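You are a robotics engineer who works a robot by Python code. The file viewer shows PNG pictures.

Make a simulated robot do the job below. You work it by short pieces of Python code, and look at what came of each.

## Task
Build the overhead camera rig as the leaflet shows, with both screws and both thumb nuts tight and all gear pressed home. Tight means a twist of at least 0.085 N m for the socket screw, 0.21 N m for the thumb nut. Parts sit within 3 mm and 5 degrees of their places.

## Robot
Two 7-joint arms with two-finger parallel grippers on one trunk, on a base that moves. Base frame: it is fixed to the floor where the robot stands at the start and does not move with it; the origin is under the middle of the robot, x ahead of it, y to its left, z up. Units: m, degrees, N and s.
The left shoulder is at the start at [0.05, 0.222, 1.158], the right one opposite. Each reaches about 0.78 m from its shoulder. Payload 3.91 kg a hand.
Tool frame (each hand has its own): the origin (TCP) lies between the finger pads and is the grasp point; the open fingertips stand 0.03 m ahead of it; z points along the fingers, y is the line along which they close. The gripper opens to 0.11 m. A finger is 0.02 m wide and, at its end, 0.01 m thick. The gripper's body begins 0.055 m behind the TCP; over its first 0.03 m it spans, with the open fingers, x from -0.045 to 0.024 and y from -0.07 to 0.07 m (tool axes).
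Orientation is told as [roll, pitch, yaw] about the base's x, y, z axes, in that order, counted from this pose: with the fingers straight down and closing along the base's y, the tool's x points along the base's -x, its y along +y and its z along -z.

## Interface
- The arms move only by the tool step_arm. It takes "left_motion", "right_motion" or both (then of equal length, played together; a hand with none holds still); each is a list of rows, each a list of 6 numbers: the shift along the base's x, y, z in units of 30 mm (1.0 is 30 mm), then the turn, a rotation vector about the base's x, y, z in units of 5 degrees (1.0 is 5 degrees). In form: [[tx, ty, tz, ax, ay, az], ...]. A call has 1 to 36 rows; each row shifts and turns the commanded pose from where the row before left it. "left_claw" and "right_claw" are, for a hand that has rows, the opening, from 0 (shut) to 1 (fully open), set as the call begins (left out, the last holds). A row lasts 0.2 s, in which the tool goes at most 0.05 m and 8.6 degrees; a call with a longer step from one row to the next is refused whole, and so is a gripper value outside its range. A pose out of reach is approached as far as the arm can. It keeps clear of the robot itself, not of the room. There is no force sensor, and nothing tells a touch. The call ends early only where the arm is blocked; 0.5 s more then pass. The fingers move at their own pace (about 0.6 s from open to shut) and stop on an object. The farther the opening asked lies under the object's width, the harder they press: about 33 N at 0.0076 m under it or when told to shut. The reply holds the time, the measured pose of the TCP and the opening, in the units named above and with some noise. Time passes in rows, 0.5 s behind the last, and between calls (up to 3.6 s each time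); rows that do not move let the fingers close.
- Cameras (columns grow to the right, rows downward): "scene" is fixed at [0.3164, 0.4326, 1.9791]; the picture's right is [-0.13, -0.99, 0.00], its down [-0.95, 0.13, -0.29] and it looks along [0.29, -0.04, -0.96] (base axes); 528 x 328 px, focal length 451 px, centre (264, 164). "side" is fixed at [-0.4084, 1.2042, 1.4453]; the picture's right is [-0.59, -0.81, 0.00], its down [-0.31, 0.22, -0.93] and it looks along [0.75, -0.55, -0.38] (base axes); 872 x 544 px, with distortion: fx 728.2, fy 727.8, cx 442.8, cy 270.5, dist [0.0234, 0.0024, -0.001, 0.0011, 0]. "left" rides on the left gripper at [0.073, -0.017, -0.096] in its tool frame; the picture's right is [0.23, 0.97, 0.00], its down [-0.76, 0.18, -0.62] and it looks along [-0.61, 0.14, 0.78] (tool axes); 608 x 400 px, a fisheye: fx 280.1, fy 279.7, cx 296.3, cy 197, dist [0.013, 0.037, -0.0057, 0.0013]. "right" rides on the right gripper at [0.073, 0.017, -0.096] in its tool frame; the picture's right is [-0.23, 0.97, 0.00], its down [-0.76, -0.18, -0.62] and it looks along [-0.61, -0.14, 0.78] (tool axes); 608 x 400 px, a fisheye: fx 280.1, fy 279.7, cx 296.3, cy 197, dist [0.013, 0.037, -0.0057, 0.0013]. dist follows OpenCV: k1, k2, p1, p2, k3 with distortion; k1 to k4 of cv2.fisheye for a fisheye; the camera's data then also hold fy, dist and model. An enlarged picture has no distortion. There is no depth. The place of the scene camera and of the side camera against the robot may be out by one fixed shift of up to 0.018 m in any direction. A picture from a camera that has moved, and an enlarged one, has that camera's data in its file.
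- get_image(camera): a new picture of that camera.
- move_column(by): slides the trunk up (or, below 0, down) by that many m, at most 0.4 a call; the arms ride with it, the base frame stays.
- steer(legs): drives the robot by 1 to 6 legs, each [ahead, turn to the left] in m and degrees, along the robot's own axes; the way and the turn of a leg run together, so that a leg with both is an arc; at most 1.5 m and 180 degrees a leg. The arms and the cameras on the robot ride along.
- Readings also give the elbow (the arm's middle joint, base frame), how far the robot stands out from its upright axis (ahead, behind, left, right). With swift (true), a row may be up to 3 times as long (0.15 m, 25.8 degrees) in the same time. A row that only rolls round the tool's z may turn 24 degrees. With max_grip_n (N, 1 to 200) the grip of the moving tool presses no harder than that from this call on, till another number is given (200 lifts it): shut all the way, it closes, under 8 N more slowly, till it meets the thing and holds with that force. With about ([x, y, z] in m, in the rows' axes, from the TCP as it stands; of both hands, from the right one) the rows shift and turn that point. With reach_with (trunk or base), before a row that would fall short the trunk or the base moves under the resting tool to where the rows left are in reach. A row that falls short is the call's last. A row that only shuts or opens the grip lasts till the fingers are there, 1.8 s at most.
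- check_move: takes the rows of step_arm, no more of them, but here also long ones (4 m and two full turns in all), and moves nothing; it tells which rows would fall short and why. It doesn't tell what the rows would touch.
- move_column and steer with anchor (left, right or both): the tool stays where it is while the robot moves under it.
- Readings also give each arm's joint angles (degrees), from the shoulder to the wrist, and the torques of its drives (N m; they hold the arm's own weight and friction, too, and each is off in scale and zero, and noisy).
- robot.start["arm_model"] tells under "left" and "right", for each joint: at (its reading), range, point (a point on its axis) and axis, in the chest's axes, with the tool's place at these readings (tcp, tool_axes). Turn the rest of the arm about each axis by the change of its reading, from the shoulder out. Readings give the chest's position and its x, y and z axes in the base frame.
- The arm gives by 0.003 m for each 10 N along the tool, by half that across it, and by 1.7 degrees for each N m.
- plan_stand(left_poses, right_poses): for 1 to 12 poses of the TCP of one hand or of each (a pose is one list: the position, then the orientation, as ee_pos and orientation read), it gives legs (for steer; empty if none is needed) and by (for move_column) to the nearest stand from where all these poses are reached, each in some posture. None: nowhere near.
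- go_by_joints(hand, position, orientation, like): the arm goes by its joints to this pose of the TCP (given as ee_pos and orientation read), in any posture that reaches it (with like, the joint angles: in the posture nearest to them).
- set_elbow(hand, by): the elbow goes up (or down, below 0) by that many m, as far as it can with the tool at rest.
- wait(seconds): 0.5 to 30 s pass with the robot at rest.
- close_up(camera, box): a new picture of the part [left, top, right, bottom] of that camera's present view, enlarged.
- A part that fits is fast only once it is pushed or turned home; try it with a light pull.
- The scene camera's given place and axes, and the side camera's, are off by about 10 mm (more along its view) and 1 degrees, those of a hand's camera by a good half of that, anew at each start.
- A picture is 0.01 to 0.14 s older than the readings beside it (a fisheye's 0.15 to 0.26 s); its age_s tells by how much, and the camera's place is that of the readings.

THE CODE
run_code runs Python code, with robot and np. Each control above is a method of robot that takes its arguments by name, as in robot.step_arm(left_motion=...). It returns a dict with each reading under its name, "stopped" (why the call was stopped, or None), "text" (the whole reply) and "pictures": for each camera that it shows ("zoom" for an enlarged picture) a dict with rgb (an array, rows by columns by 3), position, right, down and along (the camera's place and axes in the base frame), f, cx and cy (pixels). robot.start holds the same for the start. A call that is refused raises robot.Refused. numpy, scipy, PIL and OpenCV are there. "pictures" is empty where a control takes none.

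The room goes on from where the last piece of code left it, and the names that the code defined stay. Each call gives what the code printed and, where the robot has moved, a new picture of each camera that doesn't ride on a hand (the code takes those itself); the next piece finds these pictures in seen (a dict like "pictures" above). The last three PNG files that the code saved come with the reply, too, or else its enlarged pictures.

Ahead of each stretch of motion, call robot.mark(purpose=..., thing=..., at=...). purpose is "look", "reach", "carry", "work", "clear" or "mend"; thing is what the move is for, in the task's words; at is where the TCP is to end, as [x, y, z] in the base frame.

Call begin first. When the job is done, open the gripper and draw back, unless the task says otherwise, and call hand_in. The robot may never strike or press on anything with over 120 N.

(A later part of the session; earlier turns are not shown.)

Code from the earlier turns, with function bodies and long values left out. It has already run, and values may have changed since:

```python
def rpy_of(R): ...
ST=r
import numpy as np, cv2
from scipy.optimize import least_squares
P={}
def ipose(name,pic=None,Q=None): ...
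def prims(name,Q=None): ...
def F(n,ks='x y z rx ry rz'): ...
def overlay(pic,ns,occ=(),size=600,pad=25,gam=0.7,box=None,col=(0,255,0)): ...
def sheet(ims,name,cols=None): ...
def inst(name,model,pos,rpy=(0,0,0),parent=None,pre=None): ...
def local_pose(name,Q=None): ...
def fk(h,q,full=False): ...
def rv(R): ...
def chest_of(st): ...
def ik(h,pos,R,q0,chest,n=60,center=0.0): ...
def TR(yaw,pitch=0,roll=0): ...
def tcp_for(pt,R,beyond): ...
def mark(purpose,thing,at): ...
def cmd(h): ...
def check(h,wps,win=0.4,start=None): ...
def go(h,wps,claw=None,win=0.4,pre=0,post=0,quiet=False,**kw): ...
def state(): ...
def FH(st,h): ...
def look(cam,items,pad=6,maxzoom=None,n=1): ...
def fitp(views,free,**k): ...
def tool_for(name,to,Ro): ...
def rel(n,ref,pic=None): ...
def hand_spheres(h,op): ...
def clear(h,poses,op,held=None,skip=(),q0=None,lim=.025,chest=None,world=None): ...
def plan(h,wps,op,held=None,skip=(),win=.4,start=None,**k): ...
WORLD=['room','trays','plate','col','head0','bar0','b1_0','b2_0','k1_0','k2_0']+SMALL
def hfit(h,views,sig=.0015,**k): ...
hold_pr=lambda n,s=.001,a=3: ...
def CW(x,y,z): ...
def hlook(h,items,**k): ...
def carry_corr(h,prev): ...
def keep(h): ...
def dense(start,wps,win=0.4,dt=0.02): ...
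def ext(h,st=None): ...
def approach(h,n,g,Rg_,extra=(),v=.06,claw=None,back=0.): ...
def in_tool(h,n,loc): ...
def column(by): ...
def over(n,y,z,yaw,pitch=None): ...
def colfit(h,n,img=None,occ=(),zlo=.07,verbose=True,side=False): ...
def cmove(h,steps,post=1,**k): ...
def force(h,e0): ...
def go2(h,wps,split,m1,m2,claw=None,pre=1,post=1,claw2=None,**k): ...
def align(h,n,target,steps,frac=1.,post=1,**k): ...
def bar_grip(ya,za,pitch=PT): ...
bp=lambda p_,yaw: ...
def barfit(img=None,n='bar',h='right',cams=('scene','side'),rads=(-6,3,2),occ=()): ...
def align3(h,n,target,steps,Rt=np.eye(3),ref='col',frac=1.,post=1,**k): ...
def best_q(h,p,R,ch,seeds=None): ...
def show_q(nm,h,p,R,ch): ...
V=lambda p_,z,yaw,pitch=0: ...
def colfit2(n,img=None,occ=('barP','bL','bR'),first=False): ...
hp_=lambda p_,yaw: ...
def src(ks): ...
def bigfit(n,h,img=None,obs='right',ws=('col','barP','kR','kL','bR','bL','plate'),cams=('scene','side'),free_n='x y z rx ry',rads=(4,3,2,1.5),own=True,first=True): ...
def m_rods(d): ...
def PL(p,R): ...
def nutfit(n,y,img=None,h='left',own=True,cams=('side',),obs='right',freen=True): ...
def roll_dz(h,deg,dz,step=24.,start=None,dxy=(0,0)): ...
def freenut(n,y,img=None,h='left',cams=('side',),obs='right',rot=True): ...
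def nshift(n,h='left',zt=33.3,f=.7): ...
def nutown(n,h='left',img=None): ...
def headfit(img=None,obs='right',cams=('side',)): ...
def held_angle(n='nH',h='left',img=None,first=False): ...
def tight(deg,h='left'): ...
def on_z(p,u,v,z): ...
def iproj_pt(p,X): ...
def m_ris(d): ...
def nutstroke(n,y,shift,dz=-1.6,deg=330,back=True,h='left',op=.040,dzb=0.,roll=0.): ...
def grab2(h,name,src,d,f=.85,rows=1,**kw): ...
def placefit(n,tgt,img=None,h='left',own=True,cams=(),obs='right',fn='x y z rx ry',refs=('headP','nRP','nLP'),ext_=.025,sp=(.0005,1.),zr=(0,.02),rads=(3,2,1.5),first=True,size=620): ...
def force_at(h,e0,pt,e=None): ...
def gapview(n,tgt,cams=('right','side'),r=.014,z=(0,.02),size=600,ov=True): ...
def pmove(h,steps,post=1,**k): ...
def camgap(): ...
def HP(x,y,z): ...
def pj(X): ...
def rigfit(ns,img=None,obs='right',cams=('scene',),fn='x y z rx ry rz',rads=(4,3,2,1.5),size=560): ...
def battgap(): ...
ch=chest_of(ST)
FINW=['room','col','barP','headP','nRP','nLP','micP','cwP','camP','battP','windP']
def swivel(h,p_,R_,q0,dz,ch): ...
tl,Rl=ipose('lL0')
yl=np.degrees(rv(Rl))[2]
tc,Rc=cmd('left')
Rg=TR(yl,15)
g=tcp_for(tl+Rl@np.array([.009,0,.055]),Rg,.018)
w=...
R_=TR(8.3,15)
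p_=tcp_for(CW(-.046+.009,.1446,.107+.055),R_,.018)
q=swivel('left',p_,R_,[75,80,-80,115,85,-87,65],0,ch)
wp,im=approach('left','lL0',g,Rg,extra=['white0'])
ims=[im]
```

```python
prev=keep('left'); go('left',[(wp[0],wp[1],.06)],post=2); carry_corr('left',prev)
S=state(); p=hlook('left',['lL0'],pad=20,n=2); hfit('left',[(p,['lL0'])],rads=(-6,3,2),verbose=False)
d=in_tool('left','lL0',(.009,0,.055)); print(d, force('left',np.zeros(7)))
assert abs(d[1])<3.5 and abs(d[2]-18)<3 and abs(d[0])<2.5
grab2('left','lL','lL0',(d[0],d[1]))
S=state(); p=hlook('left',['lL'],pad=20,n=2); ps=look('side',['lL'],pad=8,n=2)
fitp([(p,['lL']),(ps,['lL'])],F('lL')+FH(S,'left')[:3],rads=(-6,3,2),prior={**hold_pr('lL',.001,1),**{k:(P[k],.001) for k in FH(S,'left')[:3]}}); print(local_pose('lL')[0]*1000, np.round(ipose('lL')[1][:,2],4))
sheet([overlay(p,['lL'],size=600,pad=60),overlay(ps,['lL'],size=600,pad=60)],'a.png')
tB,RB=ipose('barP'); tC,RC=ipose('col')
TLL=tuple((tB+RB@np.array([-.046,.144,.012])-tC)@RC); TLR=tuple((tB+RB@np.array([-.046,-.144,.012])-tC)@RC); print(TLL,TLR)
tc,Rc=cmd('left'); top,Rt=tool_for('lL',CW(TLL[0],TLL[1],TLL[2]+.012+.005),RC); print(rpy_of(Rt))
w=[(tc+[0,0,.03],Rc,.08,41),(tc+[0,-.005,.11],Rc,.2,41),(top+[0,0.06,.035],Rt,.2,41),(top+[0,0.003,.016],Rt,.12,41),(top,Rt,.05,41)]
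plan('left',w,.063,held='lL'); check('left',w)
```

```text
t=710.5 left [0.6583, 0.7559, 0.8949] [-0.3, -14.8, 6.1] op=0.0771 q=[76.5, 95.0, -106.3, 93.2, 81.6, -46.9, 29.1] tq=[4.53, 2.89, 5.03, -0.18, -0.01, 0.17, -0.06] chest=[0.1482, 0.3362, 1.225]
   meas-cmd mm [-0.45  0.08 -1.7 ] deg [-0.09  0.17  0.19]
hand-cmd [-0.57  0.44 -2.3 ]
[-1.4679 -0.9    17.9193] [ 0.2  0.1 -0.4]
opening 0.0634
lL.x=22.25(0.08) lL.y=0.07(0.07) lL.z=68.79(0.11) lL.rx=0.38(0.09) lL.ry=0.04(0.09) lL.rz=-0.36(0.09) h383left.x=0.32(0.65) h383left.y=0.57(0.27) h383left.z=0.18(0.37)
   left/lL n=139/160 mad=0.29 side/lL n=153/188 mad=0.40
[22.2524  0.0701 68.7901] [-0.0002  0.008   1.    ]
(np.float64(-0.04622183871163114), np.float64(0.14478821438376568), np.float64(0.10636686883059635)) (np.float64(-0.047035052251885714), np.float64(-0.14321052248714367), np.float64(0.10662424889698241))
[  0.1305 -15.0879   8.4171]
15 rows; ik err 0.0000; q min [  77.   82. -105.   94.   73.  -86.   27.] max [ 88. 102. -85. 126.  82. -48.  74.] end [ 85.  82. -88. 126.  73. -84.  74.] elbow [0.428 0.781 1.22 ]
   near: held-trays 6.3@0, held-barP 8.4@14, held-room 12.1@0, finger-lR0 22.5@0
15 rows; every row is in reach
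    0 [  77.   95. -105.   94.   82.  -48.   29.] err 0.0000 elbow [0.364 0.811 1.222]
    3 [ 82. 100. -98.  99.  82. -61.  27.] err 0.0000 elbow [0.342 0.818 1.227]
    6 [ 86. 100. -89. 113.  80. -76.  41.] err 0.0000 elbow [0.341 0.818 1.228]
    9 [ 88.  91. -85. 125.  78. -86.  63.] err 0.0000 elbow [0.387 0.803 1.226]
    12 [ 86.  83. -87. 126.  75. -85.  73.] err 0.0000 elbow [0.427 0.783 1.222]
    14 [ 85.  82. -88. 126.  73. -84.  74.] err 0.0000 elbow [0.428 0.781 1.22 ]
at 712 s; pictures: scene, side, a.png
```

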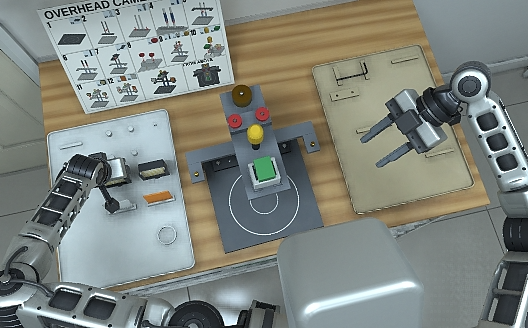

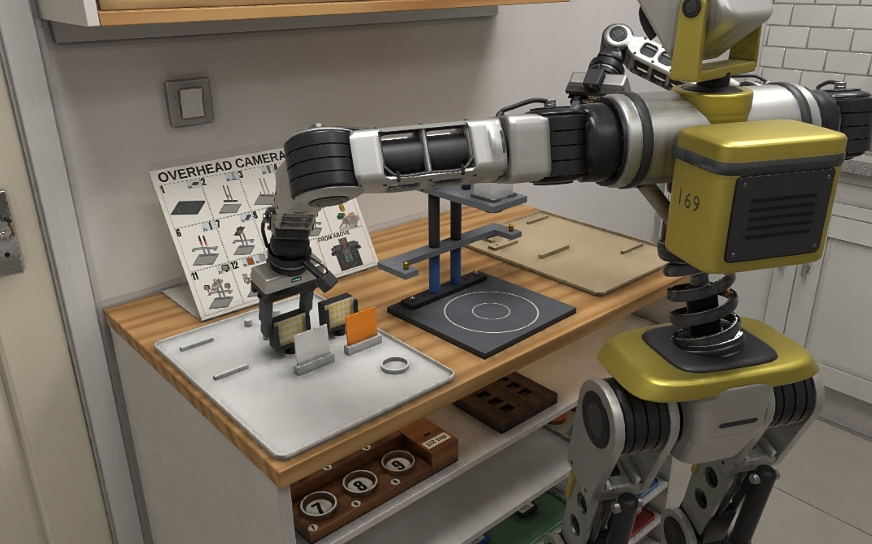

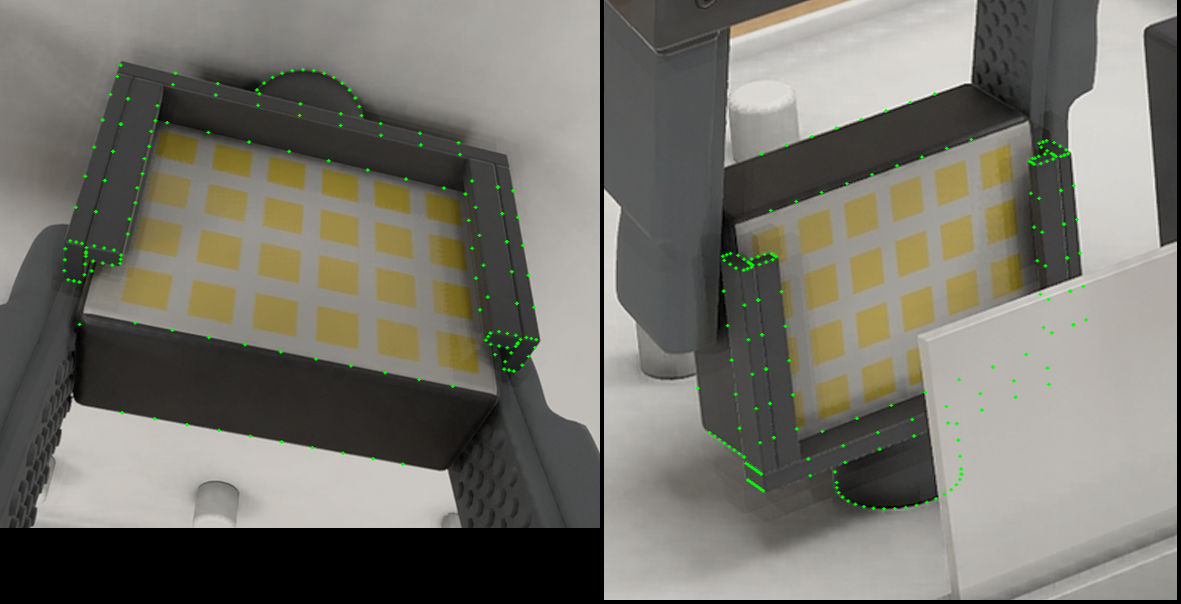

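```python
mark('carry','light',top-[0,0,.017])
go('left',w,post=2)
ims=[]; placefit('lL',TLL,ims,refs=('barP',),cams=('side',),fn='x y z rx ry rz',ext_=.022,zr=(-.012,.02),sp=(.0004,.6)); sheet(ims,'a.png')
```

```text
t=715.0 left [0.6201, 0.5386, 1.0248] [0.4, -15.1, 8.4] op=0.0634 q=[80.1, 81.9, -83.5, 126.4, 72.2, -84.1, 74.0] tq=[6.47, 0.79, 5.22, -0.02, -0.22, 0.19, -0.06] chest=[0.1483, 0.3366, 1.2268]
   meas-cmd mm [-0.03  0.2  -1.32] deg [0.26 0.03 0.05]
lL rel place [-0.53  0.02 16.53] tilt [-0.17 -0.23] yaw 0.03 hand-cmd [-0.65 -0.39 -0.46] in tool [22.31 -0.08 68.78]
at 715 s; pictures: scene, side, a.png
```

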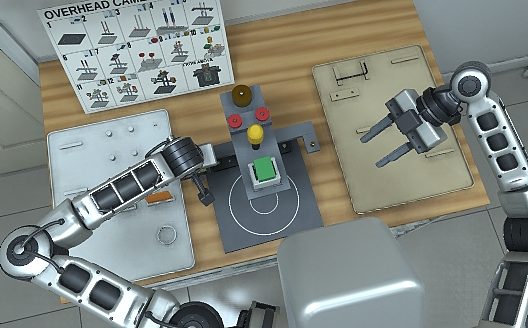

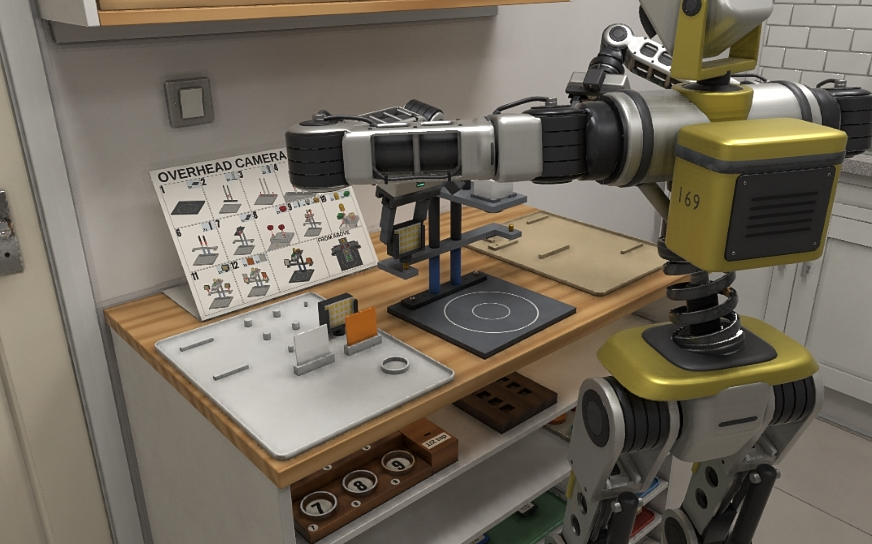

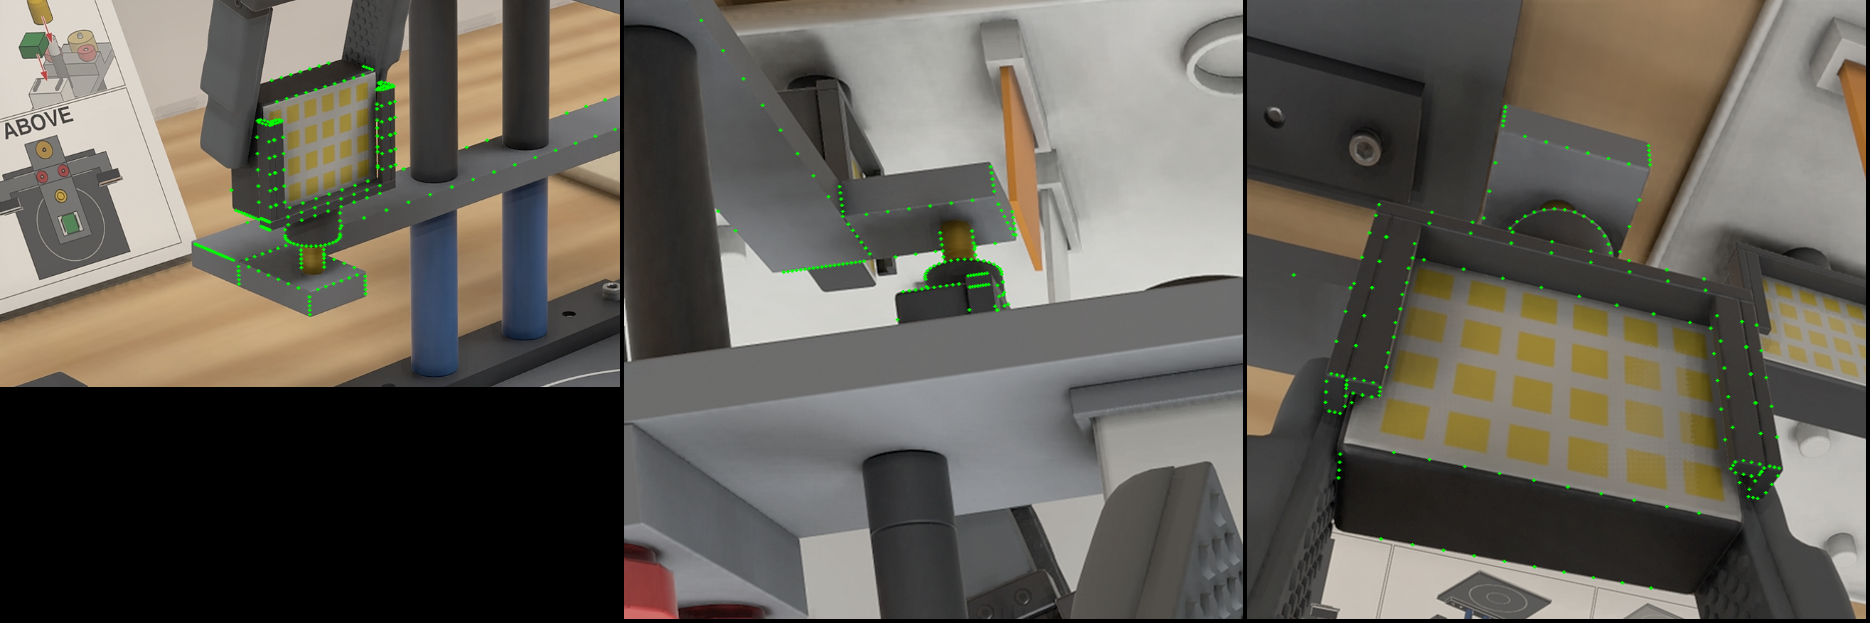

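```python
e_free=ext('left')
pmove('left',[((.3,0,-2.5),.012),((.3,0,-8.5),.012)],post=1)
print(force_at('left',e_free,ipose('lL')[0]))
ims=[]; r=placefit('lL',TLL,ims,refs=('barP',),cams=('side',),fn='x y z rx ry rz',ext_=.022,zr=(-.012,.02),sp=(.0004,.6),first=False); sheet(ims,'a.png')
```

```text
t=716.6 left [0.6191, 0.538, 1.0166] [0.3, -15.1, 8.4] op=0.0634 q=[78.9, 81.9, -84.2, 126.3, 70.9, -82.6, 74.3] tq=[6.46, 0.75, 4.83, 0.01, -0.29, -0.02, -0.03] chest=[0.1483, 0.3366, 1.2268]
   meas-cmd mm [-1.33 -0.44 -1.02] deg [0.16 0.01 0.03]
[ 0.1  0.7 -0.7]
lL rel place [-0.35  0.38  7.23] tilt [-0.05 -0.21] yaw 0.09 hand-cmd [-0.77  0.01 -1.18] in tool [22.34  0.05 68.85]
at 717 s; pictures: scene, side, a.png
```

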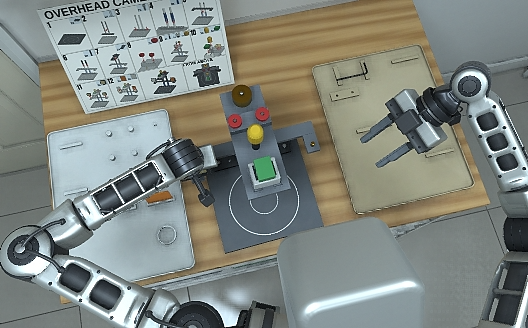

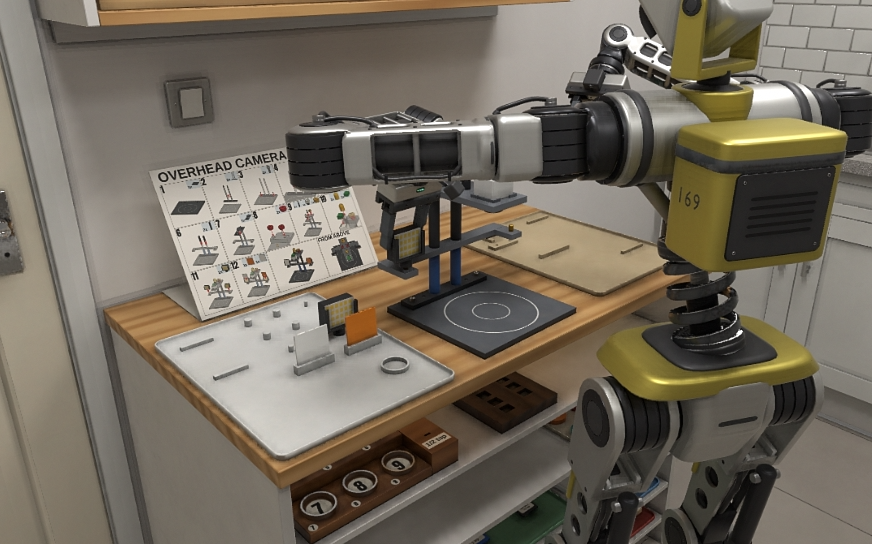

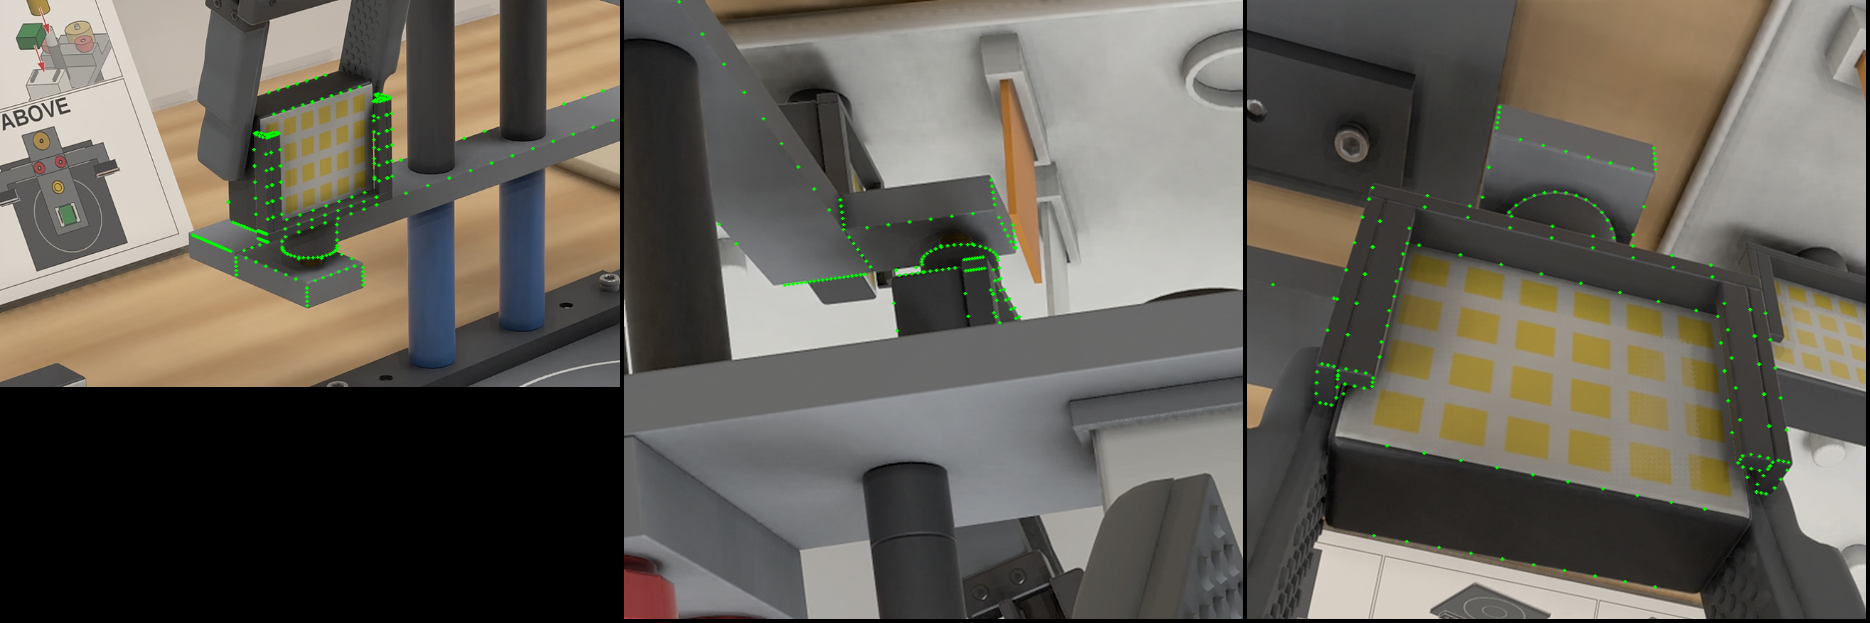

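```python
mark('work','light',cmd('left')[0]-[0,0,.007])
pmove('left',[((.2,-.3,-15.5),.018)],post=1)
print(force_at('left',e_free,ipose('lL')[0]))
ims=[]; r=placefit('lL',TLL,ims,refs=('barP',),cams=('side',),fn='x y z rx ry rz',ext_=.022,zr=(-.012,.02),sp=(.0004,.6),first=False)
g0=gapview('lL',TLL,r=.016,z=(-.006,.016)); sheet(g0+ims[2:],'a.png')
```

```text
t=718.3 left [0.6196, 0.5377, 1.0102] [0.1, -15.3, 8.4] op=0.0634 q=[77.7, 81.7, -84.6, 125.7, 69.9, -81.2, 74.3] tq=[1.26, 0.65, 0.18, 0.0, 0.33, 0.24, -0.03] chest=[0.146, 0.3355, 1.2267]
   meas-cmd mm [-1.07 -0.47  8.08] deg [ 0.   -0.21 -0.03]
[  1.   -0.8 -17.6]
lL rel place [-0.09  0.09  0.12] tilt [-0.34 -0.03] yaw 0.06 hand-cmd [-1.1   0.21  7.18] in tool [22.21  0.12 68.84]
at 718 s; pictures: scene, side, a.png
```

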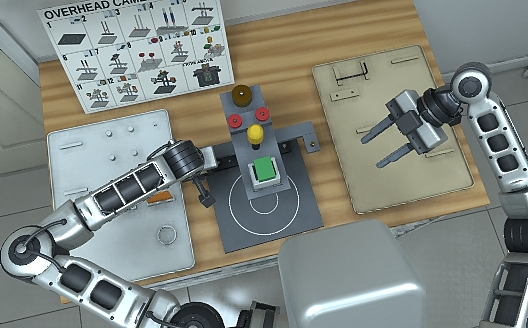

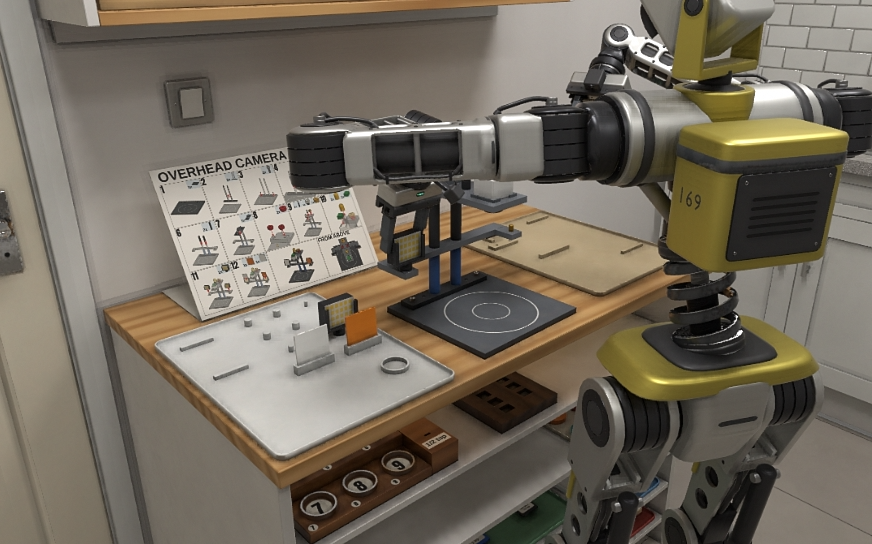

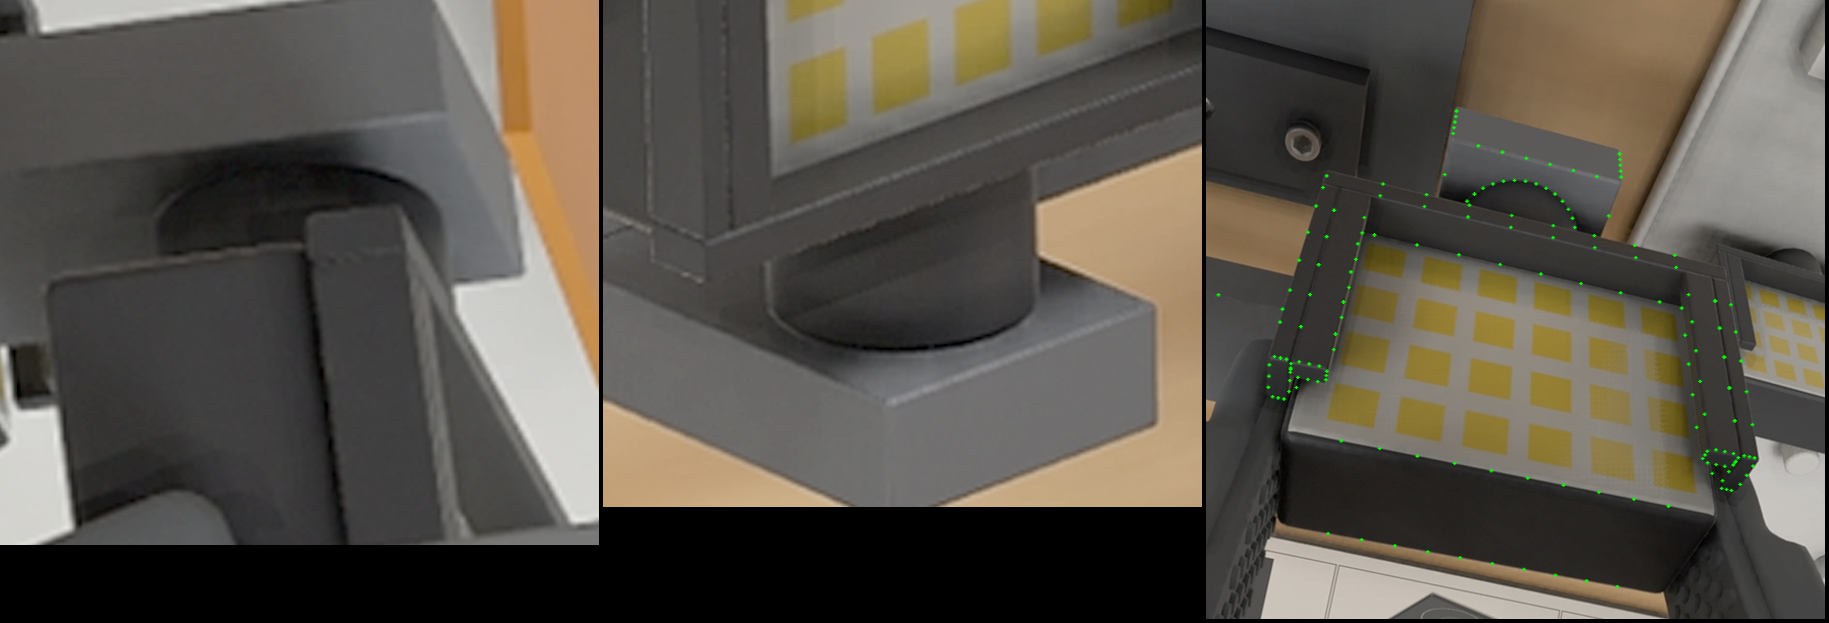

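```python
pmove('left',[((0,0,11.2),.02)])
print(force_at('left',e_free,ipose('lL')[0]))
ims=[]; placefit('lL',TLL,ims,refs=('barP',),cams=('side',),fn='x y z rx ry rz',ext_=.022,zr=(-.012,.02),sp=(.0004,.6),first=False); sheet(ims,'a.png',3)
```

```text
t=719.6 left [0.6198, 0.5375, 1.0105] [0.2, -15.1, 8.3] op=0.0634 q=[77.7, 81.6, -84.3, 126.0, 70.1, -81.7, 74.6] tq=[8.78, 0.66, 6.75, 1.15, -0.1, 0.32, -0.01] chest=[0.1488, 0.3375, 1.2279]
   meas-cmd mm [-0.87 -0.67 -2.82] deg [ 0.07 -0.   -0.1 ]
[-1.6 -0.8  6.6]
lL rel place [-0.07 -0.05  0.4 ] tilt [-0.15 -0.09] yaw 0.01 hand-cmd [-0.79  0.   -3.75] in tool [22.26  0.07 68.83]
at 720 s; pictures: scene, side, a.png
```

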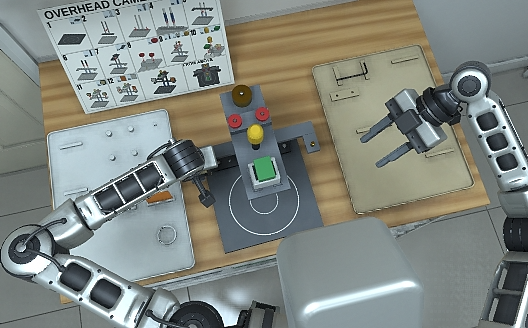

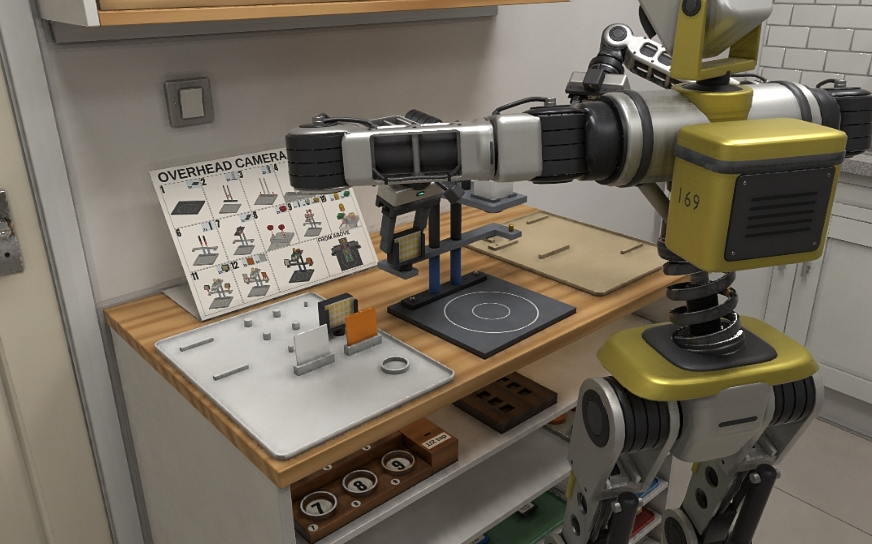

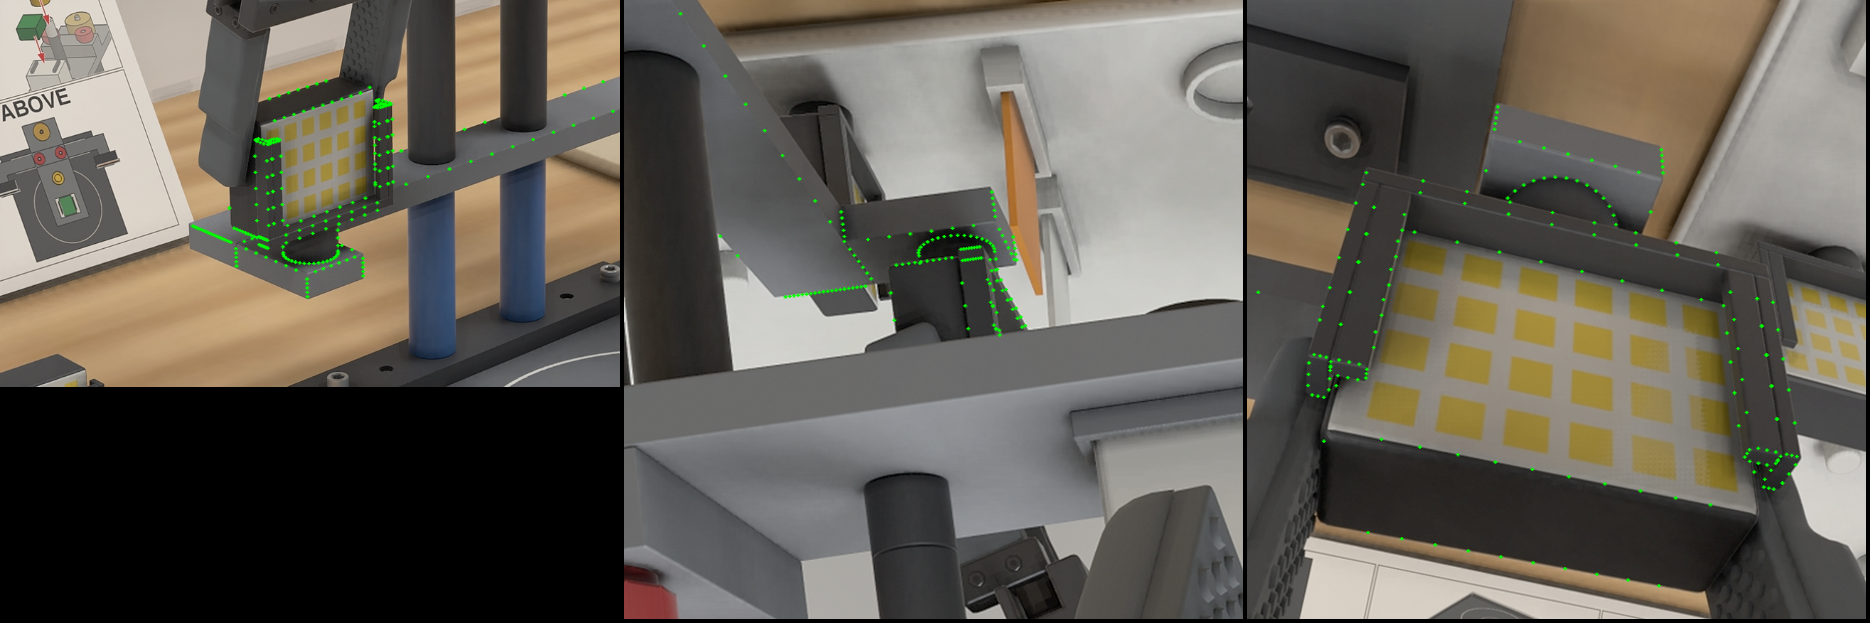

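```python
inst('lLP','light',TLL,parent='col')
if 'lLP' not in WORLD: WORLD.append('lLP')
print(WORLD)
print(rel('lLP','col'))
tl,Rl=ipose('lR0'); yawl=np.degrees(np.arctan2(Rl[1,0],Rl[0,0])); print(tl,yawl)
for p in prims('lR0') if False else []: print(p)
import inspect
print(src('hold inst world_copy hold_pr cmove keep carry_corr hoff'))
print(ST['left_elbow'] if 'left_elbow' in ST else [k for k in ST])
print(cmd('right'), ST['right_joint angles'])
```

```text
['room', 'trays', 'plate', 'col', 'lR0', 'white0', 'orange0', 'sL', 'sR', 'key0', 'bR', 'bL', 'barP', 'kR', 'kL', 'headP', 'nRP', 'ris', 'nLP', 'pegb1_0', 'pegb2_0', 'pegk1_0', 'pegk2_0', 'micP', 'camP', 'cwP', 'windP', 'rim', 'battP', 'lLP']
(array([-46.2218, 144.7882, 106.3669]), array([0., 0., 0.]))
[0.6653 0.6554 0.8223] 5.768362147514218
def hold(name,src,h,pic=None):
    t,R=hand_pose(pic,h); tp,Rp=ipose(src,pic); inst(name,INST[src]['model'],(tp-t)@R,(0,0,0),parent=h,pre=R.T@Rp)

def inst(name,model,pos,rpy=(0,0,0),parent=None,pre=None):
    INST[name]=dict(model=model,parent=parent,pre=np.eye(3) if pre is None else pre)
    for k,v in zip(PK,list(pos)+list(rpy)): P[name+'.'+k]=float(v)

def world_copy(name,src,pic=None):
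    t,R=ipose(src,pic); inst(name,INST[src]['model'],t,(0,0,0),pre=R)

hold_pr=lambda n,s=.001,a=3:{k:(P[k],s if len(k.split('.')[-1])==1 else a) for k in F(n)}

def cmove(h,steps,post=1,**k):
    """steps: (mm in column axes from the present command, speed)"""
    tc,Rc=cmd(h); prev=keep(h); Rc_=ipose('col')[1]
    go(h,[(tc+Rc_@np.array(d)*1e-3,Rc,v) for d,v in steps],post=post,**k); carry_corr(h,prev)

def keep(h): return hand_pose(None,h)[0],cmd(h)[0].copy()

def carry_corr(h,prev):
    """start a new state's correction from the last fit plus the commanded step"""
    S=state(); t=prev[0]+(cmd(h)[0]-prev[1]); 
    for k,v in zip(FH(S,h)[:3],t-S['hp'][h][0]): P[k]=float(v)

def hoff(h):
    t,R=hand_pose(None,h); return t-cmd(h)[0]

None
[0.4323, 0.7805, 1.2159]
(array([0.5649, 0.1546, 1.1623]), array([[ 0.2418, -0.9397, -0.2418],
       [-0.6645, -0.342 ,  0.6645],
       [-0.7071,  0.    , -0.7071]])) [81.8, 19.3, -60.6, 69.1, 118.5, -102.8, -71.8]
at 720 s; pictures: none, as the robot has not moved
```

```python
tC,RC=ipose('col')
t0,R0=cmd('left')
for pit in (15,20,25):
    Rg=TR(yawl,pit); g=tcp_for(tl+Rl@[.0095,0,.055],Rg,.018)
    loc=((tl-g)@Rg, Rg.T@Rl)
    Rf=RC@loc[1].T; tf=np.array(CW(*TLR))-Rf@loc[0]
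    print('pitch',pit,'g',np.round(g,4),'final',np.round(tf,4))
    up=t0-R0[:,2]*.04+[0,0,-.0025]
    w=[(up,R0,.12),(g-Rg[:,2]*.085+[0,0,.03],Rg,.25),(g-Rg[:,2]*.055,Rg,.15),(g,Rg,.08)]
    plan('left',w,.077,skip=('lR0','lLP'))
    q,e,er,pts=ik('left',tf,Rf,np.array(ST['left_joint angles']),chest_of(ST),n=200)
    print('  final q',np.round(q,1),e,er,'elbow',np.round(pts[3],3))
    clear('left',[(tf,Rf)],.066,q0=q,lim=.05)
    for dz in(.03,.05):
        q2=swivel('left',tf,Rf,q,dz,chest_of(ST)); print('  dz',dz,np.round(q2,1)); clear('left',[(tf,Rf)],.066,q0=q2,lim=.05)
```

```text
pitch 15 g [0.6659 0.6548 0.8929] final [0.6579 0.2524 1.0078]
12 rows; ik err 0.0000; q min [  66.   82. -101.  112.   40.  -85.   72.] max [ 80. 101. -82. 131.  73. -47.  84.] end [  66.   89. -101.  112.   40.  -47.   84.] elbow [0.394 0.801 1.214]
   near: 
  final q [ 80.2  21.9 -88.2  96.   51.9 -97.6 109.4] 4.173694023292599e-08 8.767932226462162e-06 elbow [0.566 0.52  1.18 ]
1 rows; ik err 0.0000; q min [ 80.  22. -88.  96.  52. -98. 109.] max [ 80.  22. -88.  96.  52. -98. 109.] end [ 80.  22. -88.  96.  52. -98. 109.] elbow [0.566 0.52  1.18 ]
   near: fore-windP 10.1@0, fore-battP 11.9@0, fore-micP 18.8@0, fore-camP 28.1@0, finger-barP 37.7@0, body-headP 39.8@0, finger-headP 49.8@0
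  dz 0.03 [ 86.9  21.6 -96.5  96.   57.8 -92.4 113.1]
1 rows; ik err 0.0000; q min [ 87.  22. -96.  96.  58. -92. 113.] max [ 87.  22. -96.  96.  58. -92. 113.] end [ 87.  22. -96.  96.  58. -92. 113.] elbow [0.57  0.517 1.21 ]
   near: fore-windP 17.5@0, fore-micP 27.8@0, fore-battP 28.2@0, finger-barP 37.7@0, body-headP 39.8@0, fore-camP 44.3@0, finger-headP 49.8@0
  dz 0.05 [  91.3   20.9 -101.9   96.    61.6  -88.7  115.3]
1 rows; ik err 0.0000; q min [  91.   21. -102.   96.   62.  -89.  115.] max [  91.   21. -102.   96.   62.  -89.  115.] end [  91.   21. -102.   96.   62.  -89.  115.] elbow [0.57  0.514 1.23 ]
   near: fore-windP 24.5@0, fore-micP 35.5@0, fore-battP 37.0@0, finger-barP 37.7@0, body-headP 39.8@0, finger-headP 49.8@0
pitch 20 g [0.6646 0.6546 0.8921] final [0.6566 0.2522 1.007 ]
12 rows; ik err 0.0000; q min [  66.   82. -104.  114.   29.  -85.   74.] max [ 80. 103. -82. 133.  73. -45.  93.] end [  66.   90. -104.  114.   29.  -45.   93.] elbow [0.39  0.803 1.215]
   near: 
  final q [ 79.5  21.3 -89.6  98.   46.6 -99.3 111.9] 1.3343990886703782e-07 2.8044654303709376e-05 elbow [0.565 0.517 1.176]
1 rows; ik err 0.0000; q min [ 80.  21. -90.  98.  47. -99. 112.] max [ 80.  21. -90.  98.  47. -99. 112.] end [ 80.  21. -90.  98.  47. -99. 112.] elbow [0.565 0.517 1.176]
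   near: fore-battP 5.6@0, fore-windP 13.2@0, fore-micP 20.7@0, fore-camP 21.9@0, finger-barP 37.5@0, body-headP 39.6@0, finger-headP 49.9@0
  dz 0.03 [ 86.2  20.9 -97.6  98.   52.5 -94.4 116.1]
1 rows; ik err 0.0000; q min [ 86.  21. -98.  98.  52. -94. 116.] max [ 86.  21. -98.  98.  52. -94. 116.] end [ 86.  21. -98.  98.  52. -94. 116.] elbow [0.569 0.514 1.206]
   near: fore-windP 18.4@0, fore-battP 21.4@0, fore-micP 28.3@0, fore-camP 37.3@0, finger-barP 37.5@0, body-headP 39.6@0, finger-headP 49.9@0
  dz 0.05 [  90.6   20.1 -102.9   98.    56.2  -90.9  118.6]
1 rows; ik err 0.0000; q min [  91.   20. -103.   98.   56.  -91.  119.] max [  91.   20. -103.   98.   56.  -91.  119.] end [  91.   20. -103.   98.   56.  -91.  119.] elbow [0.57  0.51  1.226]
   near: fore-windP 25.2@0, fore-battP 30.3@0, fore-micP 36.1@0, finger-barP 37.5@0, body-headP 39.6@0, fore-camP 46.1@0, finger-headP 49.9@0
pitch 25 g [0.6634 0.6545 0.8911] final [0.6553 0.252  1.006 ]
13 rows; ik err 0.0000; q min [  66.   82. -107.  115.   17.  -85.   74.] max [ 80. 104. -82. 136.  73. -45. 103.] end [  66.   90. -107.  115.   17.  -45.  103.] elbow [0.389 0.803 1.214]
   near: 
  final q [  78.7   20.5  -91.1   99.7   41.2 -101.1  114.1] 9.94430005212618e-07 0.00017458412230343732 elbow [0.564 0.514 1.171]
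1 rows; ik err 0.0000; q min [  79.   21.  -91.  100.   41. -101.  114.] max [  79.   21.  -91.  100.   41. -101.  114.] end [  79.   21.  -91.  100.   41. -101.  114.] elbow [0.564 0.514 1.171]
   near: fore-battP -1.6@0, fore-camP 14.8@0, fore-windP 16.0@0, fore-micP 23.1@0, finger-barP 37.3@0, body-headP 39.5@0
  dz 0.03 [ 85.4  20.  -98.9  99.7  47.2 -96.6 118.8]
1 rows; ik err 0.0000; q min [ 85.  20. -99. 100.  47. -97. 119.] max [ 85.  20. -99. 100.  47. -97. 119.] end [ 85.  20. -99. 100.  47. -97. 119.] elbow [0.568 0.509 1.201]
   near: fore-battP 13.9@0, fore-windP 19.6@0, fore-micP 28.4@0, fore-camP 29.4@0, finger-barP 37.3@0, body-headP 39.5@0
  dz 0.05 [  89.7   19.2 -104.    99.7   50.9  -93.3  121.7]
1 rows; ik err 0.0000; q min [  90.   19. -104.  100.   51.  -93.  122.] max [  90.   19. -104.  100.   51.  -93.  122.] end [  90.   19. -104.  100.   51.  -93.  122.] elbow [0.569 0.505 1.221]
   near: fore-battP 22.8@0, fore-windP 25.1@0, fore-micP 35.1@0, finger-barP 37.3@0, fore-camP 38.3@0, body-headP 39.5@0
at 720 s; pictures: none, as the robot has not moved
```

```python
import dis
f=hand_spheres; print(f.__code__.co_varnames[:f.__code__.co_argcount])
hs=hand_spheres('left',.066) if f.__code__.co_argcount==2 else None
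print(type(hs), (list(hs.keys()) if isinstance(hs,dict) else len(hs)))
print({k:np.shape(v) for k,v in hs.items()} if isinstance(hs,dict) else hs[:3])
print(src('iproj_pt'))
```

```text
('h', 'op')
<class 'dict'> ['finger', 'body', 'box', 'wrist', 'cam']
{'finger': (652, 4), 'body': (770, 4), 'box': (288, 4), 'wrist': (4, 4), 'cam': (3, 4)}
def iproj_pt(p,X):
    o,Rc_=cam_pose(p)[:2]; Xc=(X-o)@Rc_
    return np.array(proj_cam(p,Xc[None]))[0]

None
at 720 s; pictures: none, as the robot has not moved
```

```python
from scipy.spatial import cKDTree
def hpts(h,op,t,R):
    a=np.vstack(list(hand_spheres(h,op).values())); return a[:,:3]@R.T+t,a[:,3]
def hh(pl,opl,pr_,opr):
    A,ra=hpts('left',opl,*pl); B,rb=hpts('right',opr,*pr_)
    D=np.linalg.norm(A[:,None]-B[None],axis=2)-ra[:,None]-rb[None]; return D.min()*1000
Rg=TR(yawl,15); g=tcp_for(tl+Rl@[.0095,0,.055],Rg,.018); loc=((tl-g)@Rg, Rg.T@Rl); Rf=RC@loc[1].T; tf=np.array(CW(*TLR))-Rf@loc[0]
fil=np.array(CW(TLR[0]-.009,TLR[1],TLR[2]+.075+.022)); Rfil=TR(8.3-90,0)
def view_ang(t,R,X):
    o=t+R@[.073,.017,-.096]; d=(X-o)@R; d/=np.linalg.norm(d)
    return np.round([np.degrees(np.arctan2(d@[-.23,.97,0],d@[-.61,-.14,.78])),np.degrees(np.arctan2(d@[-.76,-.18,-.62],d@[-.61,-.14,.78]))],0),round(np.linalg.norm(X-o),3)
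for t,R in [((.55,.075,1.07),TR(70,50)),((.55,.09,1.08),TR(70,50)),((.53,.09,1.08),TR(60,50)),((.58,.08,1.08),TR(85,50)),((.62,.07,1.08),TR(100,50))]:
    t=np.array(t); print('---',t)
    plan('right',[(t,R,.2)],.046)
    print('  hh light %.0f / up %.0f / front %.0f  filter %.0f / up %.0f'%(hh((tf,Rf),.077,(t,R),.046),hh((tf+[0,0,.1],Rf),.077,(t,R),.046),hh((tf+[-.1,0,.15],Rf),.077,(t,R),.046),hh((fil,Rfil),.02,(t,R),.046),hh((fil+[0,0,.06],Rfil),.02,(t,R),.046)))
    print('  pin',view_ang(t,R,np.array(CW(*TLR))),'top',view_ang(t,R,np.array(CW(TLR[0],TLR[1],TLR[2]+.065))),'Ltop',view_ang(t,R,np.array(CW(TLL[0],TLL[1],TLL[2]+.065))))
```

```text
--- [0.55  0.075 1.07 ]
7 rows; ik err 0.0000; q min [  52.   22.  -60.   72.  118. -100.  -72.] max [ 80.  46. -49.  92. 121. -67. -69.] end [ 52.  46. -49.  92. 121. -67. -72.] elbow [ 0.218 -0.141  1.104]
   near: 
  hh light 66 / up 109 / front 122  filter 130 / up 139
  pin (array([-10., -31.]), np.float64(0.342)) top (array([ -8., -20.]), np.float64(0.328)) Ltop (array([  9., -18.]), np.float64(0.586))
--- [0.55 0.09 1.08]
7 rows; ik err 0.0000; q min [  53.   22.  -60.   72.  118. -100.  -71.] max [ 80.  45. -50.  94. 120. -66. -67.] end [ 53.  45. -50.  94. 120. -66. -69.] elbow [ 0.223 -0.14   1.105]
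   near: 
  hh light 52 / up 92 / front 104  filter 113 / up 125
  pin (array([-12., -33.]), np.float64(0.333)) top (array([-10., -22.]), np.float64(0.316)) Ltop (array([  9., -19.]), np.float64(0.572))
--- [0.53 0.09 1.08]
8 rows; ik err 0.0000; q min [  48.   22.  -60.   72.  115. -100.  -70.] max [ 80.  53. -49. 107. 118. -53. -59.] end [ 48.  53. -49. 107. 115. -53. -59.] elbow [ 0.182 -0.156  1.111]
   near: 
  hh light 53 / up 92 / front 110  filter 122 / up 138
  pin (array([ -8., -32.]), np.float64(0.345)) top (array([ -7., -22.]), np.float64(0.329)) Ltop (array([ 15., -20.]), np.float64(0.572))
--- [0.58 0.08 1.08]
6 rows; ik err 0.0000; q min [  62.   21.  -60.   70.  119. -101.  -83.] max [ 80.  33. -52.  72. 124. -86. -72.] end [ 62.  33. -52.  71. 124. -86. -83.] elbow [ 0.288 -0.108  1.116]
   near: 
  hh light 67 / up 98 / front 109  filter 111 / up 119
  pin (array([-16., -33.]), np.float64(0.326)) top (array([-14., -22.]), np.float64(0.309)) Ltop (array([ -0., -18.]), np.float64(0.581))
--- [0.62 0.07 1.08]
6 rows; ik err 0.0000; q min [  75.   11.  -60.   24.  119. -111. -108.] max [  81.   20.  -57.   69.  121. -102.  -73.] end [  77.   11.  -58.   24.  121. -111. -108.] elbow [ 0.378 -0.027  1.172]
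   near: 
  hh light 78 / up 93 / front 124  filter 110 / up 121
  pin (array([-17., -34.]), np.float64(0.323)) top (array([-15., -22.]), np.float64(0.305)) Ltop (array([ -9., -17.]), np.float64(0.588))
at 720 s; pictures: none, as the robot has not moved
```

```python
tc,Rc=cmd('left'); tn=tc+[0,0,-.0025]
Rg=TR(yawl,15); g=tcp_for(tl+Rl@[.0095,0,.055],Rg,.018)
pre=g-Rg[:,2]*.05
wL=[(tn-Rc[:,2]*.05,Rc,.14),(tn-Rc[:,2]*.055+[.015,.06,0],Rc,.22),(g-Rg[:,2]*.11,Rg,.25),(pre,Rg,.16)]
posesL=dense((tn,Rc),wL)
for i,(t,R) in enumerate(posesL): print(i,np.round(t,4),np.round((t-ipose('lLP')[0])@RC*1000,1))
clear('left',posesL,.079)
obsR=(np.array([.55,.085,1.05]),TR(70,52))
plan('right',[(*obsR,.12)],.046)
print(hh((tf,Rf),.077,obsR,.046),view_ang(*obsR,np.array(CW(*TLR))),view_ang(*obsR,np.array(CW(TLR[0],TLR[1],TLR[2]+.065))),view_ang(*obsR,np.array(CW(TLR[0],TLR[1],TLR[2]+.1))))
```

```text
0 [0.619  0.5379 1.017 ] [ 2.4 -0.6 80.1]
1 [0.6144 0.5372 1.0342] [-2.2 -0.6 97.3]
2 [0.612  0.5467 1.053 ] [ -3.3   9.1 116. ]
3 [0.6157 0.5731 1.0597] [  4.2  34.8 122.8]
4 [0.6184 0.6035 1.0459] [ 11.2  64.5 109. ]
5 [0.6157 0.6262 1.0168] [11.8 87.3 79.9]
6 [0.6176 0.6412 0.9866] [ 15.9 101.9  49.7]
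7 [0.6278 0.6478 0.9601] [ 26.9 106.9  23.2]
8 [0.6378 0.6496 0.9425] [ 37.  107.3   5.6]
9 [0.6413 0.6502 0.9362] [ 40.7 107.4  -0.7]
10 rows; ik err 0.0000; q min [ 70.  82. -99. 121.  43. -88.  64.] max [ 83. 102. -80. 130.  78. -53.  80.] end [ 70.  96. -99. 121.  43. -53.  80.] elbow [0.362 0.813 1.229]
   near: finger-lLP 4.9@5, body-lLP 10.9@7, finger-lR0 20.6@9
8 rows; ik err 0.0000; q min [  48.   21.  -60.   71.  118. -101.  -75.] max [ 80.  45. -49.  92. 121. -65. -70.] end [ 48.  45. -49.  92. 121. -65. -75.] elbow [ 0.216 -0.135  1.091]
   near: 
57.487696234057395 (array([-11., -29.]), np.float64(0.326)) (array([ -9., -17.]), np.float64(0.316)) (array([ -8., -11.]), np.float64(0.316))
at 720 s; pictures: none, as the robot has not moved
```

```python
for k,v in hand_spheres('left',.079).items(): print(k,np.round(v[:,:3].min(0)*1000),np.round(v[:,:3].max(0)*1000),np.round(v[:,3].max()*1000,1))
for pit in(0,8,15,20):
    Rg_=TR(yawl,pit); g_=tcp_for(tl+Rl@[.0095,0,.055],Rg_,.018)
    ps=[(g_+[0,0,z],Rg_) for z in np.arange(.16,-.001,-.01)]
    print(pit); clear('left',ps,.077,lim=.035)
    ps=[(g_-Rg_[:,2]*z,Rg_) for z in np.arange(.16,-.001,-.01)]
    clear('left',ps,.077,lim=.035)
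```

```text
finger [-10. -56. -55.] [10. 56. 30.] 0.0
body [ -24.  -58. -100.] [ 24.  58. -54.] 0.0
box [-46. -17. -98.] [-23.  17. -55.] 0.0
wrist [   0.    0. -190.] [   0.    0. -125.] 46.0
cam [  40.  -19. -122.] [  82.  -10. -107.] 23.0
0
17 rows; ik err 0.0000; q min [ 67.  85. -95. 103.  67. -83.  53.] max [ 82.  92. -80. 110.  79. -56.  61.] end [ 67.  85. -95. 103.  67. -56.  61.] elbow [0.412 0.792 1.208]
   near: finger-lR0 1.5@16, body-lLP 18.4@15, cam-lLP 24.6@14, body-barP 30.8@16
17 rows; ik err 0.0000; q min [ 68.  85. -95. 103.  67. -82.  58.] max [ 81.  97. -81. 120.  78. -56.  61.] end [ 68.  85. -95. 103.  67. -56.  61.] elbow [0.412 0.792 1.209]
   near: finger-lR0 1.4@15, body-lLP 14.8@12, cam-lLP 24.6@16, finger-lLP 26.8@6, body-barP 30.8@16
8
17 rows; ik err 0.0000; q min [ 66.  88. -98. 108.  54. -75.  58.] max [ 81.  96. -81. 117.  72. -50.  72.] end [ 66.  88. -98. 108.  54. -50.  72.] elbow [0.401 0.798 1.212]
   near: finger-lR0 1.4@16, body-lLP 14.4@14, body-barP 31.0@16, cam-lLP 31.8@13, finger-lLP 34.0@10
17 rows; ik err 0.0000; q min [ 68.  88. -99. 108.  54. -74.  65.] max [ 79. 104. -83. 131.  69. -50.  72.] end [ 68.  88. -99. 108.  54. -50.  72.] elbow [0.401 0.798 1.212]
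   near: finger-lR0 1.3@14, body-lLP 13.7@9, finger-lLP 18.7@8, body-barP 31.0@16, cam-lLP 31.8@16
15
17 rows; ik err 0.0000; q min [  66.   89. -101.  112.   40.  -69.   63.] max [ 79.  99. -83. 122.  65. -47.  84.] end [  66.   89. -101.  112.   40.  -47.   84.] elbow [0.394 0.801 1.214]
   near: finger-lR0 1.2@16, body-lLP 13.7@14, finger-lLP 28.6@10, body-barP 31.1@16, wrist-lLP 34.9@16
17 rows; ik err 0.0000; q min [  67.   89. -102.  112.   40.  -66.   72.] max [ 76. 110. -87. 139.  57. -47.  84.] end [  67.   89. -102.  112.   40.  -47.   84.] elbow [0.394 0.801 1.214]
   near: finger-lR0 1.2@14, body-lLP 10.9@10, finger-lLP 16.6@8, body-barP 31.1@15, wrist-lLP 34.9@16
20
17 rows; ik err 0.0000; q min [  65.   90. -103.  114.   29.  -65.   67.] max [ 78. 102. -84. 125.  58. -45.  93.] end [  65.   90. -103.  114.   29.  -45.   93.] elbow [0.39  0.803 1.215]
   near: finger-lR0 1.1@16, body-lLP 11.8@13, finger-lLP 25.5@9, body-barP 31.2@16, body-orange0 32.1@16, wrist-lLP 34.6@16
17 rows; ik err 0.0046; q min [  67.   90. -105.  114.   29.  -62.   80.] max [ 73. 113. -91. 143.  46. -45.  93.] end [  67.   90. -105.  114.   29.  -45.   93.] elbow [0.391 0.803 1.215]
   near: finger-lR0 1.1@16, body-lLP 11.6@13, finger-lLP 16.2@5, body-barP 31.2@15, body-orange0 32.1@16, wrist-lLP 34.6@15
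at 720 s; pictures: none, as the robot has not moved
```

```python
pre=g+[0,0,.045]
wL=[(tn-Rc[:,2]*.05,Rc,.14),(tn-Rc[:,2]*.05+[.025,.07,.005],Rc,.22),(g+[0,.006,.145],Rg,.22),(g+[0,.002,.09],Rg,.22),(pre,Rg,.14)]
posesL=dense((tn,Rc),wL)
for i,(t,R) in enumerate(posesL): print(i,np.round(t,4),np.round((t-ipose('lLP')[0])@RC*1000,1))
clear('left',posesL,.082); clear('left',posesL[3:],.082)
```

```text
0 [0.6189 0.5379 1.0176] [ 2.2 -0.6 80.7]
1 [0.6139 0.5373 1.0364] [-2.7 -0.4 99.5]
2 [0.6138 0.5491 1.0547] [ -1.2  11.3 117.8]
3 [0.6236 0.5796 1.0617] [ 12.9  40.1 124.8]
4 [0.638  0.6128 1.0583] [ 32.   70.8 121.4]
5 [0.6528 0.6391 1.0479] [ 50.4  94.7 111.1]
6 [0.663  0.6549 1.0267] [ 62.7 108.9  89.8]
7 [0.6659 0.6577 0.9944] [ 66.1 111.2  57.5]
8 [0.6659 0.6559 0.9636] [ 65.8 109.5  26.7]
9 [0.6659 0.6551 0.9446] [ 65.7 108.6   7.7]
10 [0.6659 0.6548 0.9379] [ 65.7 108.3   1. ]
11 rows; ik err 0.0000; q min [ 70.  82. -97. 116.  47. -88.  60.] max [ 83.  99. -79. 128.  78. -52.  76.] end [ 70.  93. -97. 116.  47. -52.  76.] elbow [0.375 0.809 1.225]
   near: finger-lLP 6.7@0, body-lLP 15.1@10, finger-lR0 17.6@10
8 rows; ik err 0.0000; q min [ 70.  89. -97. 116.  47. -87.  60.] max [ 83.  99. -79. 125.  78. -52.  76.] end [ 70.  93. -97. 116.  47. -52.  76.] elbow [0.375 0.809 1.225]
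   near: body-lLP 15.1@7, finger-lR0 17.6@7
at 720 s; pictures: none, as the robot has not moved
```

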